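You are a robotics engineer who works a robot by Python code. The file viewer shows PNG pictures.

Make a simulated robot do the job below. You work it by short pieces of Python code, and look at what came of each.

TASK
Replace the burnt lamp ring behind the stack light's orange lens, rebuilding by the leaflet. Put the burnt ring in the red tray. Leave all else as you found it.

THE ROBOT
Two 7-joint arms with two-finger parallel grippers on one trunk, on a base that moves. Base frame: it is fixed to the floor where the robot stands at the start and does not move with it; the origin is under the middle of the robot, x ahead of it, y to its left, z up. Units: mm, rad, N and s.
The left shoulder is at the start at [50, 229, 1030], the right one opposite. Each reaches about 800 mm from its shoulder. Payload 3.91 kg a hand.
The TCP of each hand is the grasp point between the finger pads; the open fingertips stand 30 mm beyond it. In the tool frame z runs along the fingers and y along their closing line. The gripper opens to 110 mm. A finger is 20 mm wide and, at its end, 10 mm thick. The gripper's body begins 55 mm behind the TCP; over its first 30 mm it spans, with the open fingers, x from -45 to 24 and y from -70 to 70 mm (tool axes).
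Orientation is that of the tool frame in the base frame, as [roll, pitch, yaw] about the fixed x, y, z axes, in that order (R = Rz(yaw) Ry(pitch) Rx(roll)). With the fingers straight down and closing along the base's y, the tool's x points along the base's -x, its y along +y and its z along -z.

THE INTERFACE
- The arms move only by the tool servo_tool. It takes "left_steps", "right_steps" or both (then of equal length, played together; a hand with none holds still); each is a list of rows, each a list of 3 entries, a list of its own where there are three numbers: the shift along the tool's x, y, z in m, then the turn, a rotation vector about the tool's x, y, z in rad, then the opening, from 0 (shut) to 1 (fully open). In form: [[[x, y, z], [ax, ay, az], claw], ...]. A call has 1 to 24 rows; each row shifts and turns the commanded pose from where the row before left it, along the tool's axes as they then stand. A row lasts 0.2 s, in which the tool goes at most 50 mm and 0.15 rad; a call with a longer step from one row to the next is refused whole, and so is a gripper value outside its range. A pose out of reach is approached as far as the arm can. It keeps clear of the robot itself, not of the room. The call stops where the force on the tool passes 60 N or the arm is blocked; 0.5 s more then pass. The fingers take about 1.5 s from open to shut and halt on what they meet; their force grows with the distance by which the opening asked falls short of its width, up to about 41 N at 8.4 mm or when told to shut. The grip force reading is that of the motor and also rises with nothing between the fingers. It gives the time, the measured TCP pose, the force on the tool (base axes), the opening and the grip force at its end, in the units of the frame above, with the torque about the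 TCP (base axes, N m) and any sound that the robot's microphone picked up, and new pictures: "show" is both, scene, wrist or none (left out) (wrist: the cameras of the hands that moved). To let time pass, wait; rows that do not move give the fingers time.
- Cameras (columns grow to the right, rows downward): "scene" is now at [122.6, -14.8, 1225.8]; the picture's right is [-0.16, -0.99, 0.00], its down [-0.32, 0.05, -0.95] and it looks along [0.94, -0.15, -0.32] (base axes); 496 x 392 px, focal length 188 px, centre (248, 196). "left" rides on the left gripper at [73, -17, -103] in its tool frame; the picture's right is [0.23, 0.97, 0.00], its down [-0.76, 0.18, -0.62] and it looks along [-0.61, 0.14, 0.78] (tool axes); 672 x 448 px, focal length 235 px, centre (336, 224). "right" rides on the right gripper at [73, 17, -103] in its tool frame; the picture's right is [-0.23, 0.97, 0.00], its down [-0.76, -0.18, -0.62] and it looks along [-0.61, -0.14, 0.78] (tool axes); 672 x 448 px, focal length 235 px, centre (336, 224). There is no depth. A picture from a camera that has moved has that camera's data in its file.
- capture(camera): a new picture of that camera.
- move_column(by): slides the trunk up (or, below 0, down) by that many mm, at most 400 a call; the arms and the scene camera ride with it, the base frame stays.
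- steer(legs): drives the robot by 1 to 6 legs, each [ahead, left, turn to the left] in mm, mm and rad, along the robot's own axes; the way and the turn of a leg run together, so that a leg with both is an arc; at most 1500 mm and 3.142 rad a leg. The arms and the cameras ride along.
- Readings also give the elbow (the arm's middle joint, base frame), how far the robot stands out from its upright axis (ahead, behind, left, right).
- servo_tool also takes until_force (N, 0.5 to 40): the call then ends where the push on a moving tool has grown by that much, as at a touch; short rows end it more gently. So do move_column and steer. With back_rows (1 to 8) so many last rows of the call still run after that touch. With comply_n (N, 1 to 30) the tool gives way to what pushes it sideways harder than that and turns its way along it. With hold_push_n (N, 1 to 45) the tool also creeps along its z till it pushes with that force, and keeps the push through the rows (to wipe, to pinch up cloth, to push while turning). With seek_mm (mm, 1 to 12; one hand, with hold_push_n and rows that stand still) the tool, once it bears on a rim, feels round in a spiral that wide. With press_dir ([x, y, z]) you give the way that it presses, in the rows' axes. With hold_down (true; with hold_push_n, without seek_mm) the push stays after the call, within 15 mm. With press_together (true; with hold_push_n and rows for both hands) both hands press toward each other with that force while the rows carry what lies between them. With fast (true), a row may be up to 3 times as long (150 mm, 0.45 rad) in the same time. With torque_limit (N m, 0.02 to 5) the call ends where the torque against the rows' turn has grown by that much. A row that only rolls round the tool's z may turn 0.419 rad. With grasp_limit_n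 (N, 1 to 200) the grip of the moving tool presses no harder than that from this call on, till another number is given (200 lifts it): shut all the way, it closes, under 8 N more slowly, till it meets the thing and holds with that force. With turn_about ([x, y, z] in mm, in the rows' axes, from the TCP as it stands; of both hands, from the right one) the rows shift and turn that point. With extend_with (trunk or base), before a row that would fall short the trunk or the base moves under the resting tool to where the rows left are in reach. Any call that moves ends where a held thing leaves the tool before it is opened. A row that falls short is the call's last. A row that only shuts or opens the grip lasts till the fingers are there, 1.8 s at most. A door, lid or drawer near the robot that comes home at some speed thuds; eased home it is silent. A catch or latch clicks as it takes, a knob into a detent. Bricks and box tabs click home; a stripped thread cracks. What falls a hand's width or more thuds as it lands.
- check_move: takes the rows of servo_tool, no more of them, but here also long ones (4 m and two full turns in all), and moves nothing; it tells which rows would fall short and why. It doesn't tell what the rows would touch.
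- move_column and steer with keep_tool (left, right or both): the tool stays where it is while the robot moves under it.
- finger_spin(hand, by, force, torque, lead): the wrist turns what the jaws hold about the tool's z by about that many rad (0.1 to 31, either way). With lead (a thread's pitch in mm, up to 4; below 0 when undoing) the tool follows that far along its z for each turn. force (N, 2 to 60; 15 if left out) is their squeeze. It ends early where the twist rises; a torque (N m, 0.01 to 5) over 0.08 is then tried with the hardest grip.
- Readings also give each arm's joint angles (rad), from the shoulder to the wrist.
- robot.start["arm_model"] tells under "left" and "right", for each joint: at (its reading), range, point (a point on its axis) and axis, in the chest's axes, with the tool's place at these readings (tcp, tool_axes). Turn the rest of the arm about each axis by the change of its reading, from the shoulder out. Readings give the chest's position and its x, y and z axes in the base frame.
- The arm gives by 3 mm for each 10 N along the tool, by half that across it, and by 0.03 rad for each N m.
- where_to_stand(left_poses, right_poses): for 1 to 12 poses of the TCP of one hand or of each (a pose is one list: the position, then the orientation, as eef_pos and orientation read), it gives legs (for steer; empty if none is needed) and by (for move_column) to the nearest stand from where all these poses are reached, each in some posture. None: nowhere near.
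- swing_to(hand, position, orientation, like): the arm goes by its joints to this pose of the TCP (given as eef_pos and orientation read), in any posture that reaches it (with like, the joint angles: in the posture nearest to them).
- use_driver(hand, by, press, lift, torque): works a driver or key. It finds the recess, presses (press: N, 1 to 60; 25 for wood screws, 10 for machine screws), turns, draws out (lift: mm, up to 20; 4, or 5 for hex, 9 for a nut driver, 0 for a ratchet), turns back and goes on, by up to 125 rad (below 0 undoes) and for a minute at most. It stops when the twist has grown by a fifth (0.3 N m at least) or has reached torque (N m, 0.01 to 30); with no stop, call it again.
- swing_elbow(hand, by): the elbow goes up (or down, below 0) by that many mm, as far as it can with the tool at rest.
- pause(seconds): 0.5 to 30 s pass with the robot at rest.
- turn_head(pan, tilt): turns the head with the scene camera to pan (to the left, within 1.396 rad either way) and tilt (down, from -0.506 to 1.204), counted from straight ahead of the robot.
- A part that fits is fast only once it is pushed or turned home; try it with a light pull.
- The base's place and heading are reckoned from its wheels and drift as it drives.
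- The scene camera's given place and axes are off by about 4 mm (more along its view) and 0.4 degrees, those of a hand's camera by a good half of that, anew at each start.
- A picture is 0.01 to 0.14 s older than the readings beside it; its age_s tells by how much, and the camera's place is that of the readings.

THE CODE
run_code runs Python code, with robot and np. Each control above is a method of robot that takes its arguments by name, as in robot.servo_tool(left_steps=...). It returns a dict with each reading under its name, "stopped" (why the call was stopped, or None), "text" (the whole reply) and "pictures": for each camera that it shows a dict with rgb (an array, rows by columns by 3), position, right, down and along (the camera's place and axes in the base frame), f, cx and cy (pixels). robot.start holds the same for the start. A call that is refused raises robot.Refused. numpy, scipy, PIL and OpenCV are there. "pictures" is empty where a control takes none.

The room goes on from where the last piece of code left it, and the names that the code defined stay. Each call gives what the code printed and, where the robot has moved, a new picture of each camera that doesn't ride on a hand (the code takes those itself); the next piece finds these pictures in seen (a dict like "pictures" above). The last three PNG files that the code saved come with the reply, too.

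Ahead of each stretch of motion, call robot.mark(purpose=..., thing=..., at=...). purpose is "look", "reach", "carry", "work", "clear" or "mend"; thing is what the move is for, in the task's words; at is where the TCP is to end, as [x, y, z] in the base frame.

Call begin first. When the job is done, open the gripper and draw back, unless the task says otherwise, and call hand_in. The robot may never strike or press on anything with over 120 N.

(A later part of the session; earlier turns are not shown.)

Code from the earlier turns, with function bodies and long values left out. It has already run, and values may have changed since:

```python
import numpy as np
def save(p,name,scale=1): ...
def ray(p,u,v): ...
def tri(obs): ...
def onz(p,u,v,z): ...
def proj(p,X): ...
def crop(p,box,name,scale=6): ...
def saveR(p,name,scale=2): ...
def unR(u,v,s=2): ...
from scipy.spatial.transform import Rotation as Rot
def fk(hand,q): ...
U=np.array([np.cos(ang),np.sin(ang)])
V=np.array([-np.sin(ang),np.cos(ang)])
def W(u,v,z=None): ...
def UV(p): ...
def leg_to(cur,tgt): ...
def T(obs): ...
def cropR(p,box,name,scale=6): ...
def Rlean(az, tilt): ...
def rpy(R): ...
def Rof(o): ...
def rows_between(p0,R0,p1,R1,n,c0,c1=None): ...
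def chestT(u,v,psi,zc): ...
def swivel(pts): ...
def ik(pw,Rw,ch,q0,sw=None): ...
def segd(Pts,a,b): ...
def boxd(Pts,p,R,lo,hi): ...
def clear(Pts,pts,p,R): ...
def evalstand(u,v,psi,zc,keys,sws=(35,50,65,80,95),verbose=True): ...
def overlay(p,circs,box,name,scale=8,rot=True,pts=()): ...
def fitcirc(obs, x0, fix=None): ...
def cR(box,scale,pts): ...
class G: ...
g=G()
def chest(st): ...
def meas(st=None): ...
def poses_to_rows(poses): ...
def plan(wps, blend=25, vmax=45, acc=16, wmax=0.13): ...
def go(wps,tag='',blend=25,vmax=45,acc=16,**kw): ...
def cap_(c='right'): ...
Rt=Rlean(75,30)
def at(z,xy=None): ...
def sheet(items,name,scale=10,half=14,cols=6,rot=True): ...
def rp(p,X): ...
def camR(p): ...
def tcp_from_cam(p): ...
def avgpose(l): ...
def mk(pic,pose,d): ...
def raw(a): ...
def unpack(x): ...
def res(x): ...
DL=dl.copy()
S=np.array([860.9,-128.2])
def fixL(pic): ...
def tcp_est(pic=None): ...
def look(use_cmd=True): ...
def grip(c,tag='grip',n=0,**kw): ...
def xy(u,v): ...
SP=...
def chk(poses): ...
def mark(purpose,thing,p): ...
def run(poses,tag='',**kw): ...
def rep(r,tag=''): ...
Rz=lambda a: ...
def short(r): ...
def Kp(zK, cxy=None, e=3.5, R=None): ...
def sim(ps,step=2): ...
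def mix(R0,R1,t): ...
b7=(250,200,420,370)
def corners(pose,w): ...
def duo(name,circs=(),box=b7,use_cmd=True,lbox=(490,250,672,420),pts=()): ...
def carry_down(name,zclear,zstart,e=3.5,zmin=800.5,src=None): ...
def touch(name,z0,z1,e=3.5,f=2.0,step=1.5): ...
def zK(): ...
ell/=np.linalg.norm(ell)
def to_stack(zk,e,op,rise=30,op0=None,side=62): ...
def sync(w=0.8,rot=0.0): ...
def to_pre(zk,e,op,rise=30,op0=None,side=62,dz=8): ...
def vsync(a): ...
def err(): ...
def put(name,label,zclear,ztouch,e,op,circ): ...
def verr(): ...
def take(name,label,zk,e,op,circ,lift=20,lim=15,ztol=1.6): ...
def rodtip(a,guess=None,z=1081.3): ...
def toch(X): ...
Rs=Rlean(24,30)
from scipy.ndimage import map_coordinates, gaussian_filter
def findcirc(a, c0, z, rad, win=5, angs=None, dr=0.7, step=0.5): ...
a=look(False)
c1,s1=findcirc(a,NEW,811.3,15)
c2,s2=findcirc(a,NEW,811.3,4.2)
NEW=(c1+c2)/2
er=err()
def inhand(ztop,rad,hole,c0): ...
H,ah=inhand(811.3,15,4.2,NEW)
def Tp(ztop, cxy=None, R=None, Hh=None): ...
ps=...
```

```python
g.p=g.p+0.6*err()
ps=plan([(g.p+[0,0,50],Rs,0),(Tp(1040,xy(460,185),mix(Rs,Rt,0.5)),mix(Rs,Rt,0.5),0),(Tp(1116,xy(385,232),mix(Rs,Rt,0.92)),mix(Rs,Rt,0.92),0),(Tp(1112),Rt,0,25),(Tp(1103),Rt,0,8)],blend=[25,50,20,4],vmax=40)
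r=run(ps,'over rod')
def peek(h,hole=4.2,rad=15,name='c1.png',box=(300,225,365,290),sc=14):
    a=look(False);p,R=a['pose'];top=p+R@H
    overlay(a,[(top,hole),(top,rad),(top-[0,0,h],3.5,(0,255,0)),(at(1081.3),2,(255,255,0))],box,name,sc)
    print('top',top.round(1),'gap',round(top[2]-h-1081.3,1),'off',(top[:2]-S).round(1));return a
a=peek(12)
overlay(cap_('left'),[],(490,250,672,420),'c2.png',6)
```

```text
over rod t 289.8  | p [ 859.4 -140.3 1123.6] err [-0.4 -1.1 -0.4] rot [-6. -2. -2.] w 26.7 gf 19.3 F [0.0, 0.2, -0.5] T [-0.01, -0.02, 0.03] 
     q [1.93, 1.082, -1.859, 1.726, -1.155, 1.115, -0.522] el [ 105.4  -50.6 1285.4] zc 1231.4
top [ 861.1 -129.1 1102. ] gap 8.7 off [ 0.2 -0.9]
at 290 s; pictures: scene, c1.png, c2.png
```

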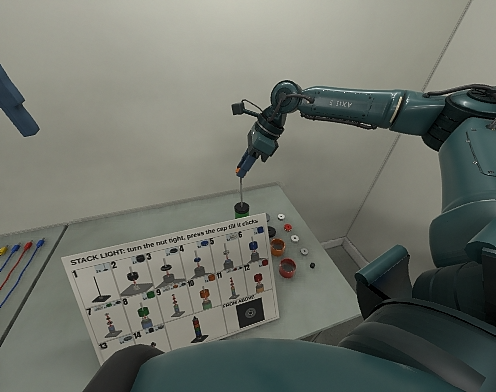

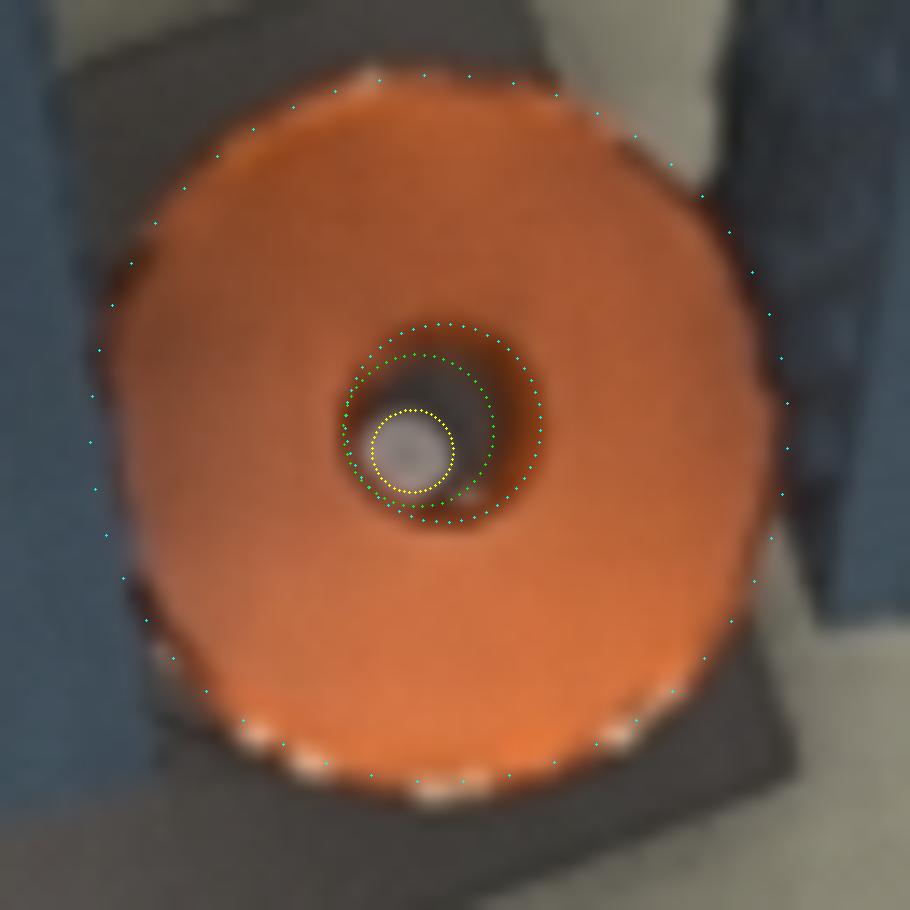

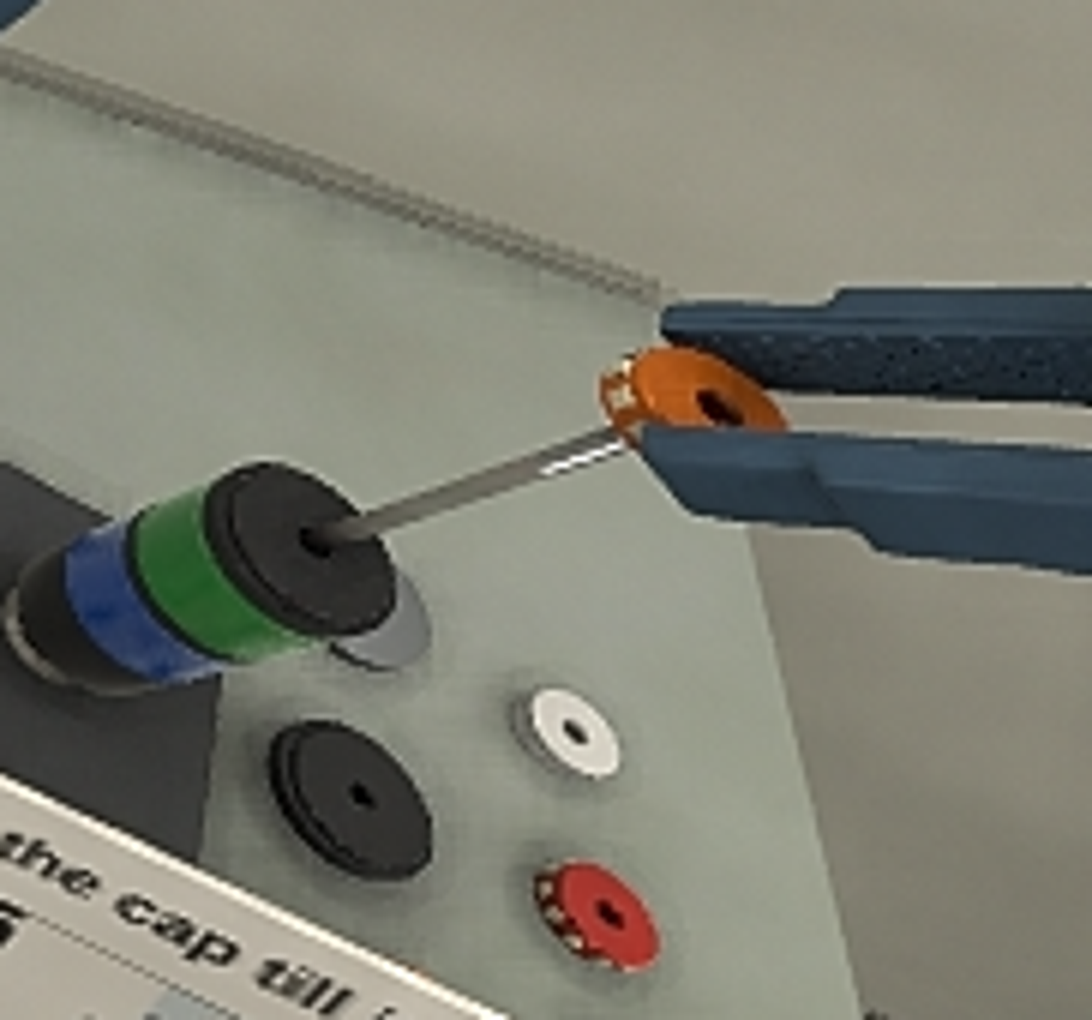

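```python
def tipxy(a,px,box=(300,225,365,290),sc=14):
    o,dd=ray(a,*raw((box[0]+px[0]/sc,box[1]+px[1]/sc)));return (o+dd*(1081.3-o[2])/dd[2])[:2]
def align(a,tip):
    # re-base the commanded pose so that Tp(z) puts the hole over the rod
    p,R=a['pose'];top=p+R@H;off=top[:2]-tip;print('hole off tip',off.round(2))
    g.p=Tp(top[2])+np.r_[off,0]
def ztop(): return (g.p+g.R@H)[2]
def slide(h,zseat,f=5,c=0,over=3):
    z0=ztop();zin=1081.3+h
    zs=[z0-1.5]+list(np.arange(z0-4,zin-6,-2.5))
    r=run([(Tp(z),Rt,c) for z in zs],'onto rod',until_force=3.5)
    return r
align(a,tipxy(a,(405,451)))
mark('work','new orange lamp ring (onto the rod)',Tp(978))
r=slide(12,978);a=peek(12)
```

```text
hole off tip [-0.12 -0.77]
onto rod t 291.6 STOP: stopped in row 6 (right hand): the force on the tool changed by as much as was asked; the commanded pose now lies on the row's line, as far along as the tool got | p [ 857.6 -137.6 1113. ] err [-2.2  1.6 -0. ] rot [-6. -2. -2.] w 26.7 gf 19.1 F [-0.2, -1.3, 0.1] T [-0.01, 0.0, 0.0] 
     q [1.908, 1.079, -1.862, 1.735, -1.171, 1.091, -0.515] el [ 110.2  -49.1 1280.8] zc 1231.4
top [ 859.2 -127.3 1091.9] gap -1.4 off [-1.7  0.9]
at 292 s; pictures: scene, c1.png
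```

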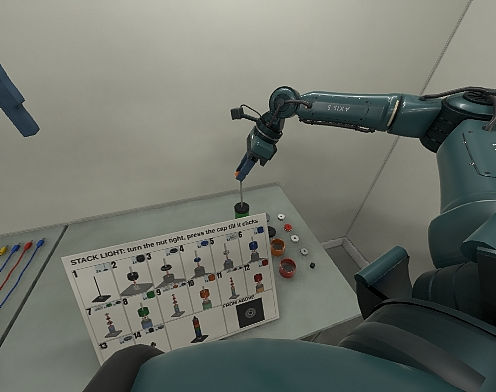

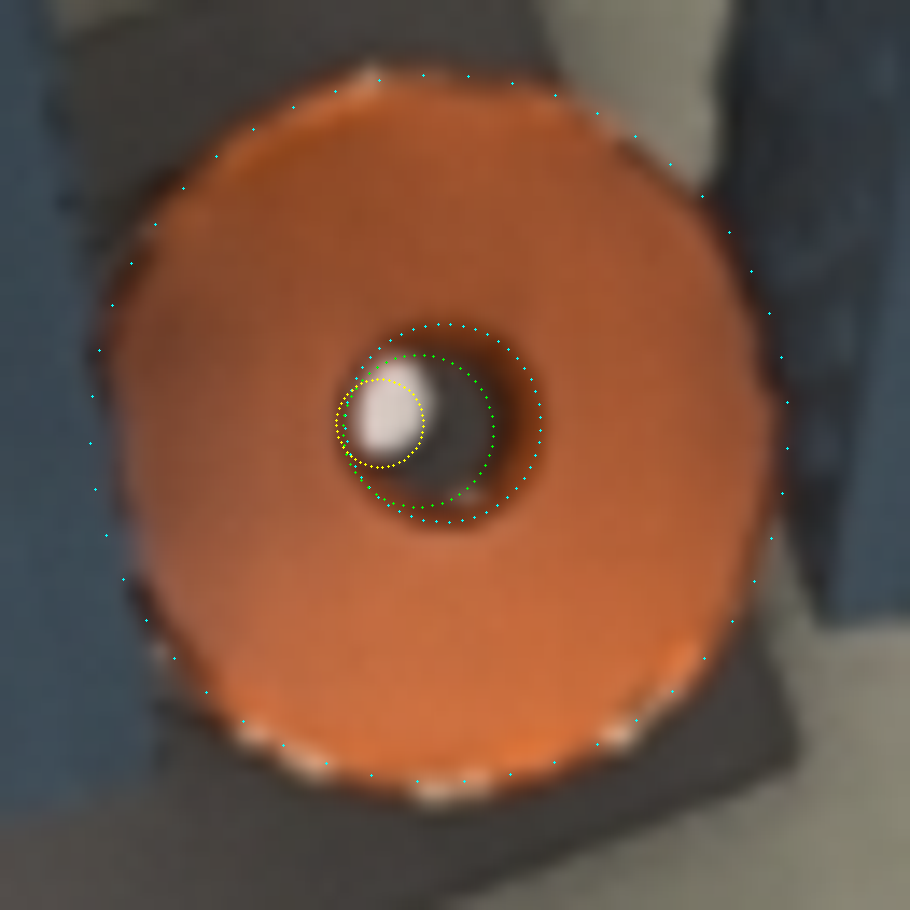

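```python
tip=tipxy(a,(385,408));p,R=a['pose'];off=(p+R@H)[:2]-tip;print(off)
g.p=Tp(ztop())+np.r_[0.75*off,0];z0=ztop()
r=run([(Tp(z0),Rt,0)]+[(Tp(z0-d_),Rt,0) for d_ in (1,3,5.5,8,11,14,18)],'onto rod',until_force=7);a=peek(12)
```

```text
[-1.2617146   1.44887897]
onto rod t 293.6  | p [ 858.6 -138.8 1094.7] err [-1.2  0.4 -0.3] rot [-6. -2. -2.] w 26.7 gf 19.8 F [-0.4, -0.3, 0.2] T [-0.02, 0.01, 0.0] 
     q [1.873, 1.084, -1.871, 1.738, -1.189, 1.056, -0.529] el [ 105.7  -51.8 1273.7] zc 1231.4
top [ 860.8 -127.8 1074.1] gap -19.2 off [-0.1  0.4]
at 294 s; pictures: scene, c1.png
```

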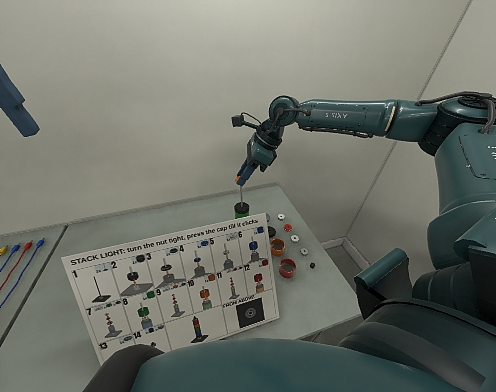

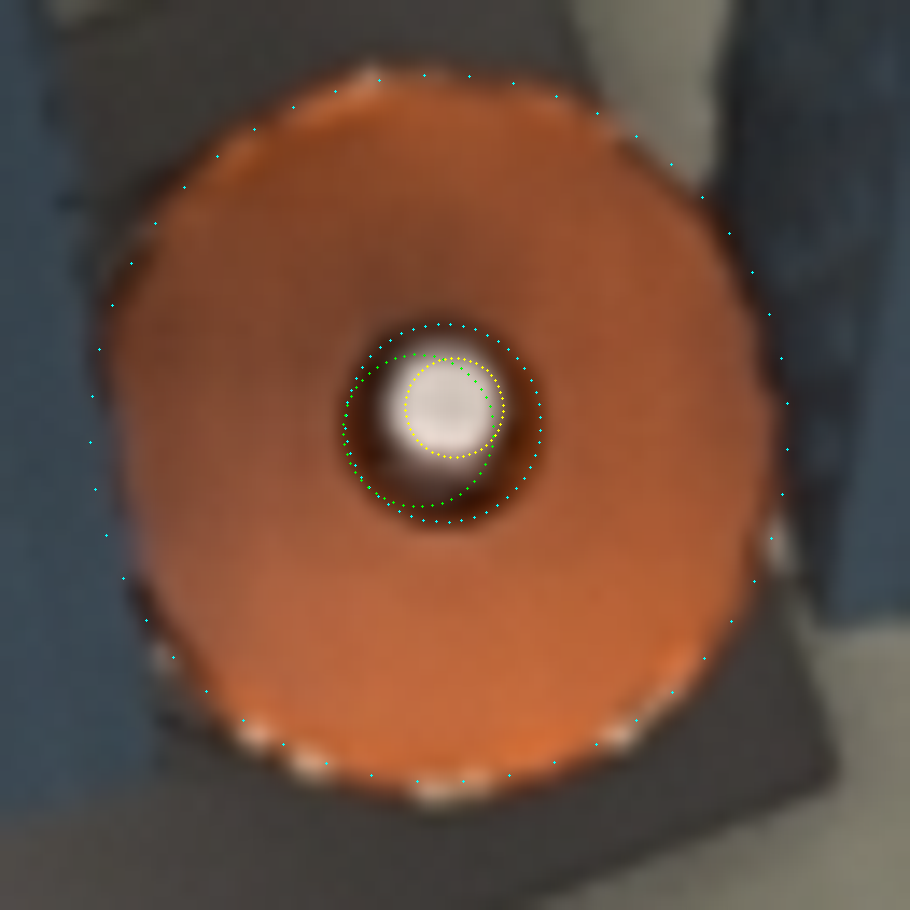

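```python
def seat(zseat,c=0,f=5,slow=8):
    z0=ztop();n=max(1,int(np.ceil((z0-zseat-slow)/10)))
    zs=list(np.linspace(z0,zseat+slow,n+1)[1:])+list(np.arange(zseat+slow-2,zseat-6,-1.5))
    r=run([(Tp(z),Rt,c) for z in zs],'seat',until_force=f);print('ztop',round(ztop(),1),'expected',zseat);return r
tip=tipxy(a,(443,405));p,R=a['pose'];off=(p+R@H)[:2]-tip;print(off)
g.p=Tp(ztop())+np.r_[0.7*off,0]
r=seat(978)
def fixL(pic):
    o=dict(pic);Rc=camR(pic)@Rot.from_rotvec(DL[3:]/1000).as_matrix()
    o.update(position=np.array(pic['position'])+DL[:3],right=Rc[:,0],down=Rc[:,1],along=Rc[:,2]);return o
a=duo('c1.png',[(at(978),15,(0,255,0))],use_cmd=False)
```

```text
[-0.51588532  0.67589693]
seat t 294.9 STOP: stopped in row 2 (right hand): the force on the tool changed by as much as was asked; the commanded pose now lies on the row's line, as far along as the tool got | p [ 859.7 -137.8 1085.8] err [-0.   1.4 -0.3] rot [-6. -2. -2.] w 26.7 gf 20.0 F [-1.4, -0.6, 1.3] T [0.0, 0.01, -0.01] 
     q [1.852, 1.086, -1.873, 1.74, -1.199, 1.037, -0.532] el [ 108.8  -48.  1270.2] zc 1231.4
ztop 1065.0 expected 978
at 295 s; pictures: scene, c1.png
```

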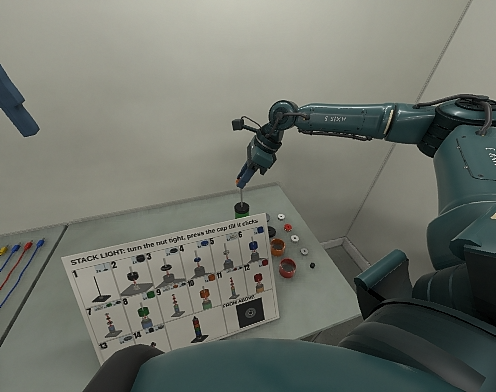

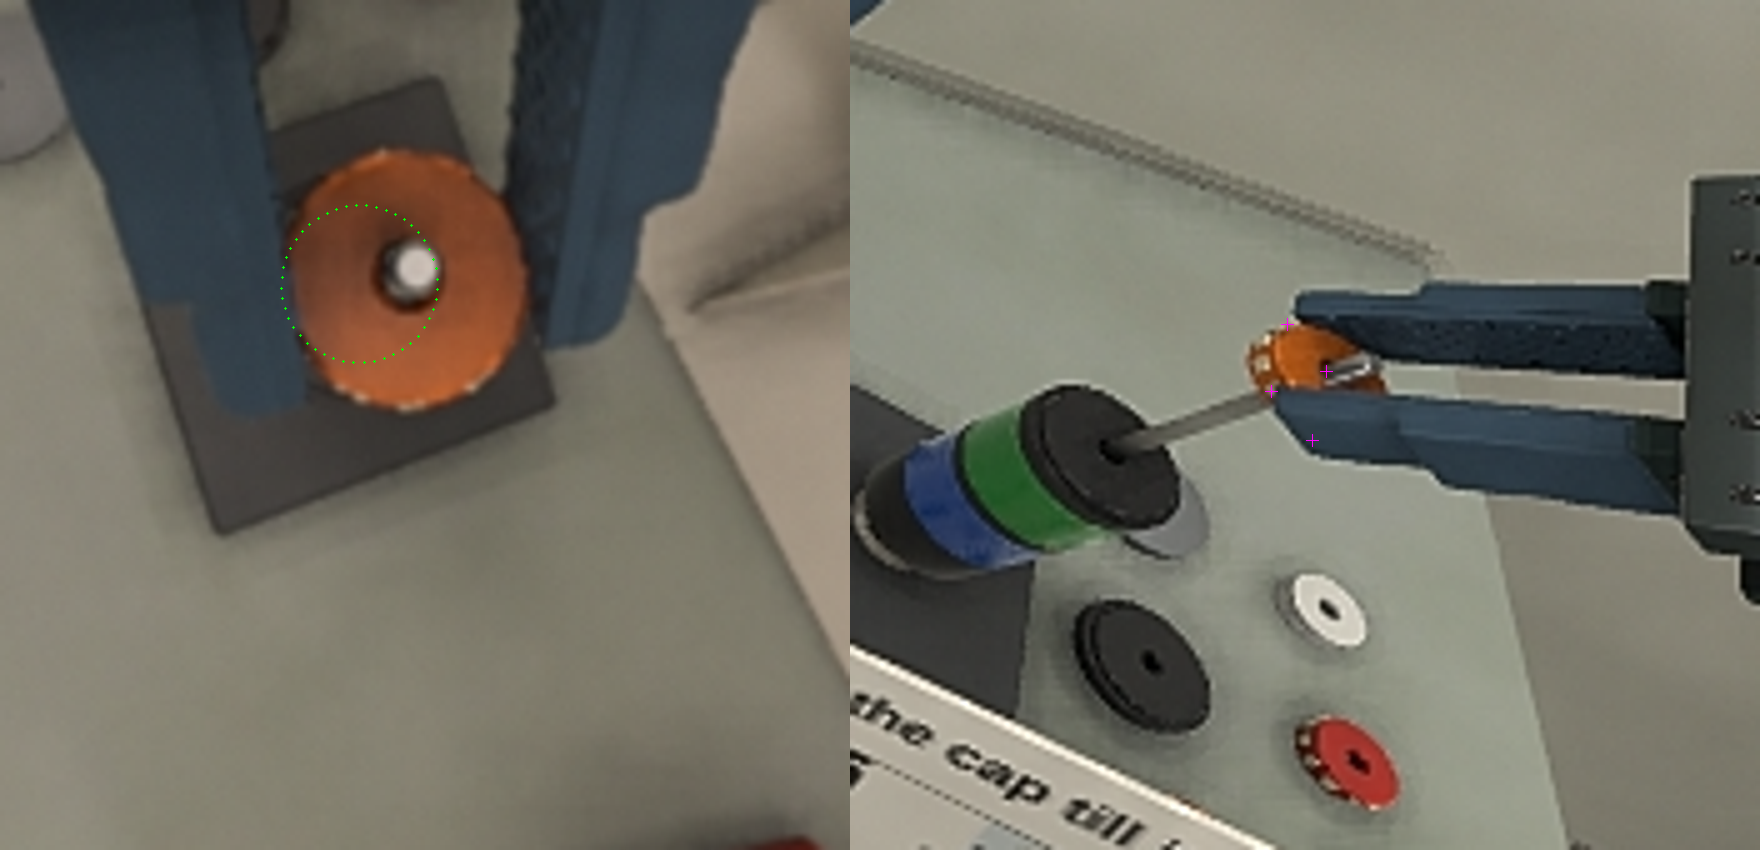

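```python
tip,b=rodtip(a);p,R=a['pose'];off=(p+R@H)[:2]-tip;print(off,b)
g.p=Tp(ztop())+np.r_[off,0];z0=ztop()
r=run([(Tp(z0+0.5),Rt,0)]+[(Tp(z0-d_),Rt,0) for d_ in (1,3,5.5,8,12)],'past step',until_force=7)
a=duo('c1.png',[],use_cmd=False);tip,b=rodtip(a);p,R=a['pose'];off=(p+R@H)[:2]-tip;print(off,b,ztop())
```

```text
[-0.56467097  0.62406909] (np.float64(96.32278890999902), np.float64(338.71493780988993), np.float64(194.5792618377587))
past step t 296.5  | p [ 859.4 -139.9 1075.3] err [-0.4 -0.7  1.2] rot [-6. -2. -2.] w 26.7 gf 19.8 F [-0.8, -0.7, 0.2] T [0.04, 0.05, 0.02] 
     q [1.829, 1.087, -1.876, 1.74, -1.211, 1.016, -0.539] el [ 110.   -51.3 1264.8] zc 1231.4
[ 0.07361881 -0.30036676] (np.float64(94.44167680287697), np.float64(334.5899987755772), np.float64(194.04983292905752)) 1053.0234140343875
at 296 s; pictures: scene, c1.png
```

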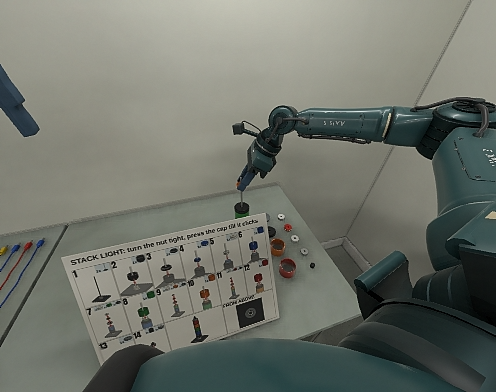

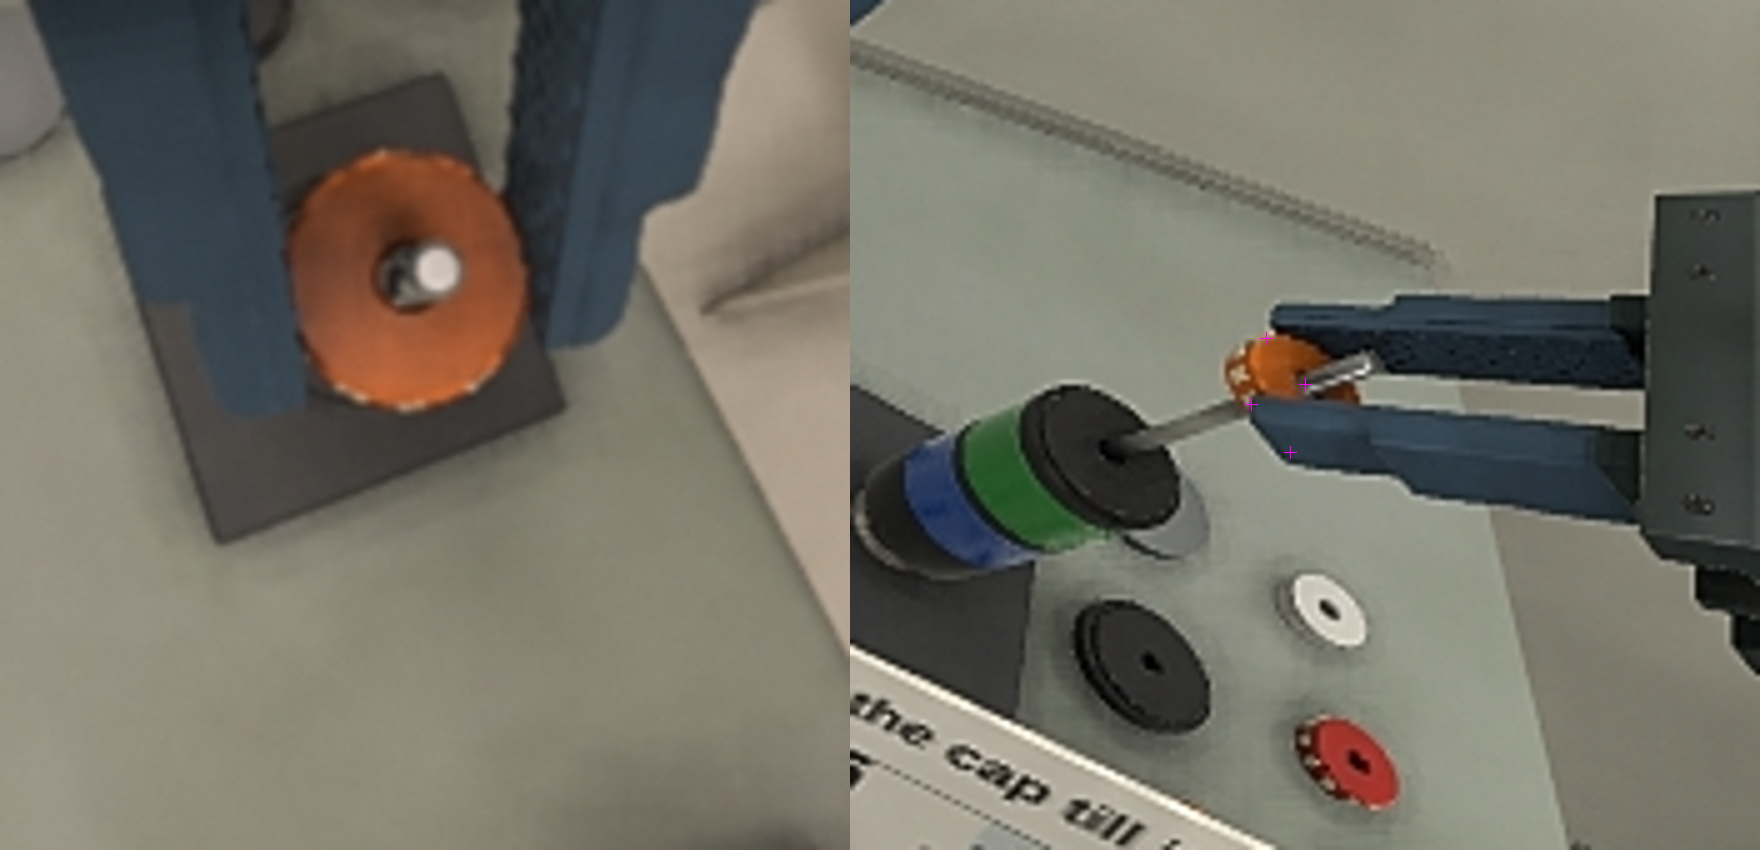

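```python
r=seat(978,f=6)
a=duo('c1.png',[(at(978),15,(0,255,0))],use_cmd=False);tip,b=rodtip(a);p,R=a['pose'];off=(p+R@H)[:2]-tip;print(off,b,(p+R@H)[2])
```

```text
seat t 301.7 STOP: stopped in row 15 (right hand): the force on the tool changed by as much as was asked; the commanded pose now lies on the row's line, as far along as the tool got | p [ 860.3 -138.5  998.3] err [ 0.5  0.7 -0. ] rot [-4.  1. -2.] w 26.7 gf 19.7 F [-2.5, 0.4, 1.5] T [0.0, 0.06, 0.04] 
     q [1.662, 1.066, -1.906, 1.707, -1.267, 0.857, -0.593] el [ 120.   -44.9 1240.5] zc 1231.4
ztop 977.3 expected 978
[-0.21418451 -0.1637186 ] (np.float64(41.07842072445186), np.float64(276.89322992015974), np.float64(210.57134605131714)) 977.2493196422571
at 302 s; pictures: scene, c1.png
```

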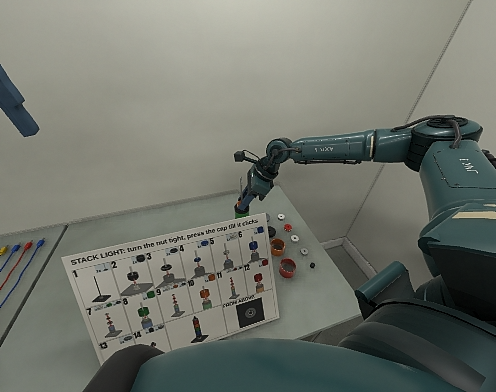

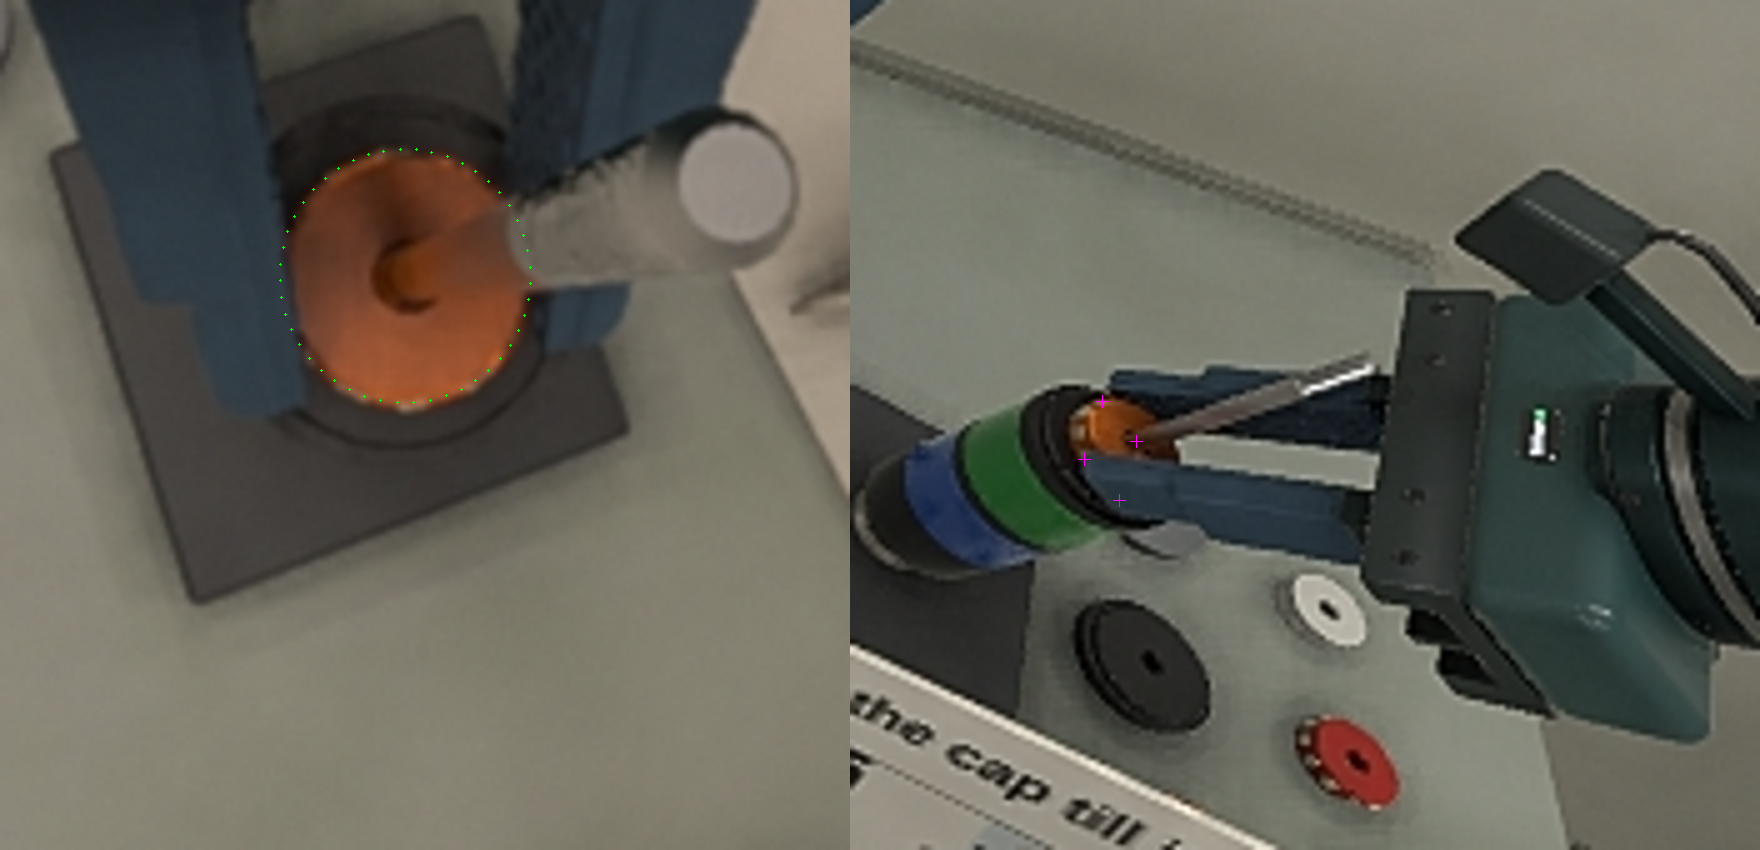

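```python
TAB=799.4
def fetch_path(name,zpre,e,op,op0):
    sp=SP[name];p0=g.p.copy()
    w1=p0+ell*20+[0,0,10];w2=p0+ell*70+[0,0,14]
    over=Kp(max(zpre+70,900),sp,e)
    wps=[(w1,Rt,op0,20),(w2,Rt,max(op0,op))]
    if UV(np.r_[sp,0])[0]<300: wps.append((0.5*(w2+over)+np.r_[-20*V+10*U,0],Rt,op))
    wps+=[(over,Rt,op),(Kp(zpre,sp,e),Rt,op,30)]
    return plan(wps,blend=[10]+[30]*(len(wps)-3)+[35])
def pick(name,label,h,rad,hole,zk,e,op,op0,lim,ztopvis=None):
    global H
    zt=TAB+h
    mark('reach',label,Kp(zk,SP[name],e))
    ps=fetch_path(name,zt+7,e,op+10,op0);t=chk(ps);assert 'every row' in t
    r=run(ps,'to '+name);assert not r['stopped']
    sync(0.7,0.4)
    a=look(False);c1,s1=findcirc(a,SP[name],zt,rad,win=6);print('found',c1,s1,'moved',(c1-SP[name]).round(1))
    overlay(a,[(at(zt,c1),rad)],b7,'c3.png',5);assert np.linalg.norm(c1-SP[name])<6
    r=go([(Kp(zk,c1,e),Rt,op)],'down',vmax=10,until_force=5);assert not r['stopped']
    er=err();print('err',er)
    if abs(er[2])>1.7:
        g.p=g.p+[0,0,0.85*er[2]];go([(Kp(zk,c1,e),Rt,op)],'trim',vmax=5,until_force=5);print('err',err())
    grip(0,n=1,grasp_limit_n=lim)
    H,ah=inhand(zt,rad,hole,c1+er[:2]*0.5);return ah
def over_rod(name,label,h,zseat,gap=8):
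    mark('carry',label,Tp(zseat))
    zt=1081.3+h+gap;p0=g.p.copy();via=xy(max(335,min(UV(p0)[0],365)),185)
    wps=[(p0+[0,0,60],Rt,0)]
    hi=Tp(zt+16,via)
    if UV(p0)[0]<300: wps.append((0.5*(wps[0][0]+hi)+np.r_[-15*V+10*U,0],Rt,0))
    wps+=[(hi,Rt,0),(Tp(zt+16),Rt,0,30),(Tp(zt),Rt,0,8)]
    ps=plan(wps,blend=[25]+[40]*(len(wps)-4)+[30,6],vmax=42);t=chk(ps);assert 'every row' in t
    r=run(ps,'over rod');assert not r['stopped']
mark('clear','new orange lamp ring',g.p+ell*70+[0,0,14])
grip(44,'open')
ah=pick('w2','white spacer of the orange tier',13,14,4.0,802.3,5.5,40,44,18)
overlay(fixL(cap_('left')),[(at(978),15)],(500,300,620,380),'c2.png',10)
```

```text
open t 302.4  | p [ 860.9 -137.7  997.4] err [ 1.1  1.5 -0.9] rot [-3.  4. -1.] w 44.0 gf 0.0 F [0.0, 0.1, -0.3] T [0.02, 0.02, -0.02] 
     q [1.66, 1.063, -1.906, 1.705, -1.267, 0.857, -0.592] el [ 122.4  -43.7 1239.3] zc 1231.4
     > right_mean force: [-0.49, 0.28, 0.52]
check 11 every row is in reach
to w2 t 305.0  | p [ 935.5 -314.3  846.6] err [-2.3 -0.8 -3.8] rot [ 2. -6.  1.] w 50.2 gf 0.2 F [0.2, 0.2, -0.2] T [0.0, -0.01, 0.02] 
     q [1.216, 1.031, -1.808, 0.969, -0.777, 0.902, -1.543] el [ 111.7  -38.8 1166.8] zc 1231.8
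sync [-2.24 -1.12 -3.51]
found [ 939.12 -301.15] 10.44 moved [-0.1  0.6]
down t 306.1  | p [ 939.5 -314.   835.1] err [ 1.8 -1.1  1.8] rot [2. 4. 4.] w 40.2 gf 0.1 F [-0.6, -0.1, -0.1] T [-0.02, -0.01, -0.01] 
     q [1.176, 0.984, -1.791, 0.888, -0.749, 0.92, -1.583] el [ 119.5  -30.4 1154. ] zc 1231.8
err [ 2.1 -0.9  1.9]
trim t 306.7  | p [ 939.6 -312.1  833.3] err [1.9 0.8 0. ] rot [2. 2. 3.] w 40.2 gf 0.0 F [1.0, -0.6, -0.1] T [0.0, -0.02, 0.0] 
     q [1.175, 0.983, -1.789, 0.888, -0.749, 0.915, -1.581] el [ 121.8  -28.6 1153.5] zc 1231.8
err [1.7 0.4 0.1]
grip t 308.1  | p [ 939.6 -312.1  833.2] err [ 1.9  0.8 -0.1] rot [2. 2. 1.] w 26.9 gf 15.8 F [0.3, 0.5, 0.4] T [-0.04, -0.02, 0.0] 
     q [1.173, 0.983, -1.789, 0.888, -0.749, 0.915, -1.581] el [ 121.8  -28.6 1153.5] zc 1231.8
     > right_mean force: [-0.06, 0.18, 0.12]
in hand [ 940.67 -301.4 ] 10.25 [ 940.87 -301.2 ] 9.83 tool [-0.59  0.17 23.75] top over corner 10.1
at 308 s; pictures: scene, c3.png, c1.png, c2.png
```

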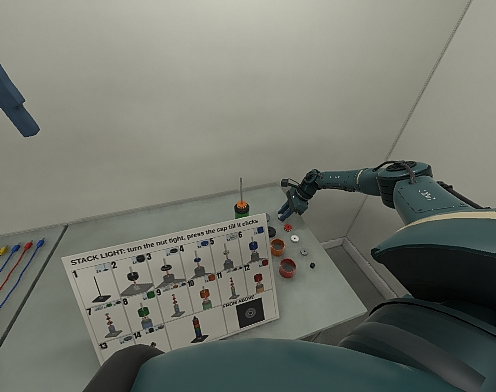

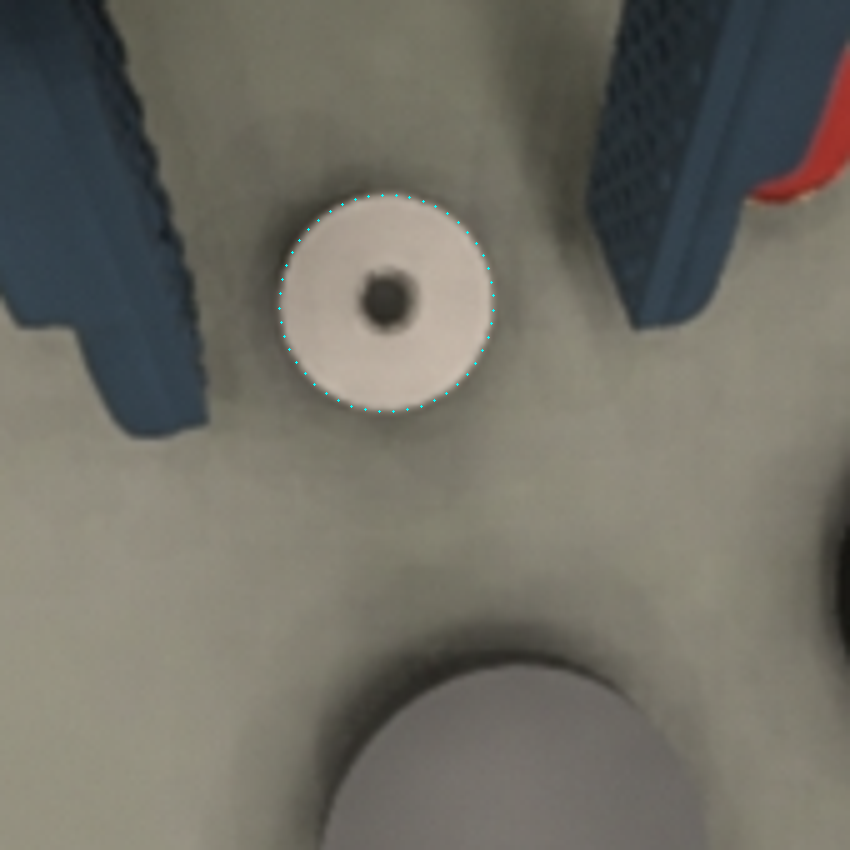

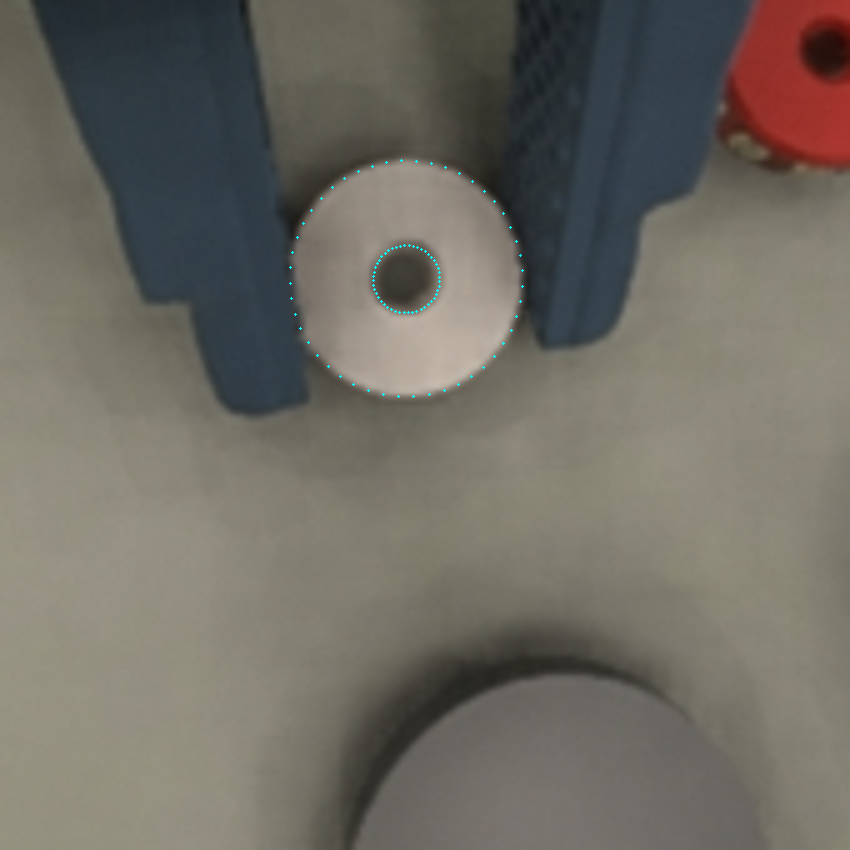

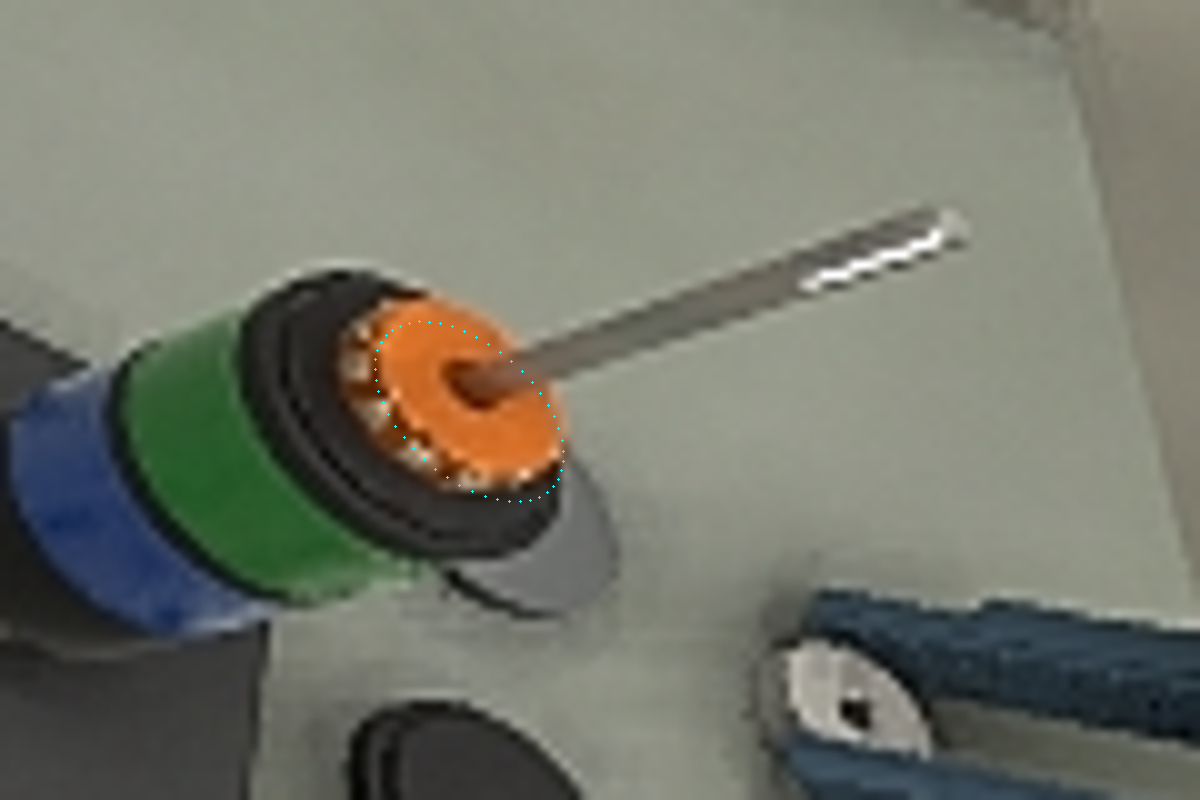

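```python
g.p=g.p+0.5*err()
over_rod('w2','white spacer of the orange tier',13,991,gap=7)
a=peek(13,4.0,14);print(rodtip(a))
```

```text
check 15 every row is in reach
over rod t 311.4  | p [ 859.9 -140.1 1120.6] err [ 0.5 -0.6 -1.6] rot [-1.  1. -1.] w 26.9 gf 15.6 F [-0.2, -0.4, -0.2] T [-0.02, 0.01, -0.02] 
     q [1.868, 1.084, -1.768, 1.712, -1.176, 1.152, -0.515] el [ 106.8  -50.3 1266.9] zc 1225.3
top [ 862.5 -128.2 1100.1] gap 5.8 off [1.6 0. ]
(array([ 860.81335748, -128.65861707]), (np.float64(79.55474009010214), np.float64(341.4137415324608), np.float64(193.05141254414673)))
at 311 s; pictures: scene, c1.png
```

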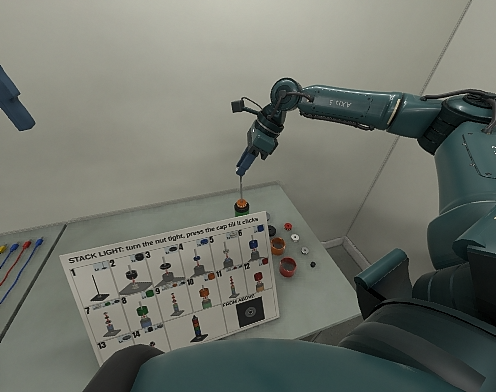

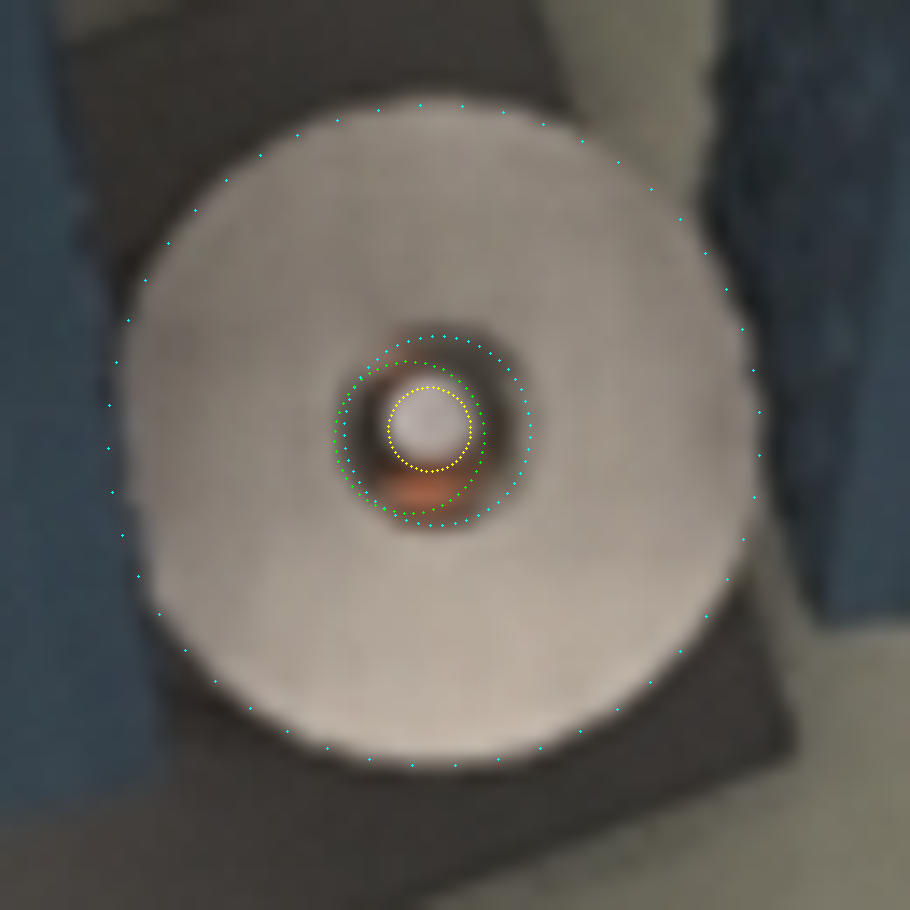

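```python
def offnow(show=None):
    a=look(False);tip,b=rodtip(a);p,R=a['pose'];top=p+R@H;off=top[:2]-tip
    print('   off',off.round(2),'score',round(b[0]),'top z',round(top[2],1),'tip-S',(tip-S).round(1))
    if b[0]<20 or np.linalg.norm(tip-S)>2.6: print('   tip unsure');off=None
    return off,top[2],a
def stage(zto,step,gain=0.8,f=7,c=0,tail=(),resync=False):
    off,zt,a=offnow()
    if off is None: return None
    z0=zt if resync else ztop()
    g.p=Tp(z0)+np.r_[gain*off,0]
    first=min(1.0,max(0,z0-zto)*0.3)
    n=max(1,int(np.ceil((z0-first-zto)/step)))
    zs=[z0-first]+list(np.linspace(z0-first,zto,n+1)[1:])+list(tail)
    return run([(Tp(z),Rt,c) for z in zs],'down',until_force=f)
def thread(label,h,zseat,ring=(4.0,14)):
    mark('work',label+' (onto the rod)',Tp(zseat))
    r=stage(1081.3+h+1.0,3,resync=True,f=5)
    if r is None or r['stopped']: peek(h,*ring);return False
    zmid=max(1055.5+h,zseat+4)
    r=stage(zmid,4.5)
    if r is None or r['stopped']: peek(h,*ring);return False
    if zmid>zseat+8: r=stage(zseat+6,5,tail=np.arange(zseat+4,zseat-6,-1.5),f=6)
    else: r=stage(zseat+2,2,tail=np.arange(zseat+0.5,zseat-6,-1.5),f=6)
    print('ztop',round(ztop(),1),'expected',zseat)
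    duo('c1.png',[(at(zseat),ring[1],(0,255,0))],use_cmd=False)
    return r is not None and bool(r['stopped']) and abs(ztop()-zseat)<2.5
ok=thread('white spacer of the orange tier',13,990.5);print(ok)
```

```text
off [1.68 0.47] score 80 top z 1100.1 tip-S [-0.1 -0.5]
down t 312.4  | p [ 860.6 -139.8 1115.6] err [ 1.2 -0.3 -0.6] rot [-1. -1. -3.] w 26.9 gf 16.0 F [0.9, 0.7, 0.6] T [0.01, 0.03, 0.01] 
     q [1.861, 1.086, -1.772, 1.717, -1.182, 1.143, -0.515] el [ 107.9  -48.7 1264.4] zc 1225.3
   off [ 0.78 -0.03] score 101 top z 1095.3 tip-S [ 0.  -0.4]
down t 314.2  | p [ 857.7 -139.2 1091. ] err [-1.7  0.3  1.6] rot [-1.  1. -2.] w 26.9 gf 15.8 F [-0.4, -2.7, 0.1] T [-0.05, -0.03, -0.01] 
     q [1.81, 1.093, -1.784, 1.735, -1.211, 1.089, -0.52] el [ 108.5  -50.5 1260.2] zc 1225.3
   off [-0.57  0.66] score 114 top z 1069.7 tip-S [-0.7 -0.3]
down t 319.1 STOP: stopped in row 22 (right hand): the force on the tool changed by as much as was asked; the commanded pose now lies on the row's line, as far along as the tool got | p [ 859.2 -141.4 1012.1] err [-0.2 -1.9 -0.4] rot [-3.  1. -3.] w 25.6 gf 16.0 F [-1.2, -1.9, 0.1] T [-0.03, 0.01, 0.02] 
     q [1.662, 1.087, -1.845, 1.726, -1.279, 0.915, -0.572] el [ 113.7  -49.6 1236.9] zc 1227.4
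ztop 991.6 expected 990.5
True
at 319 s; pictures: scene, c1.png
```

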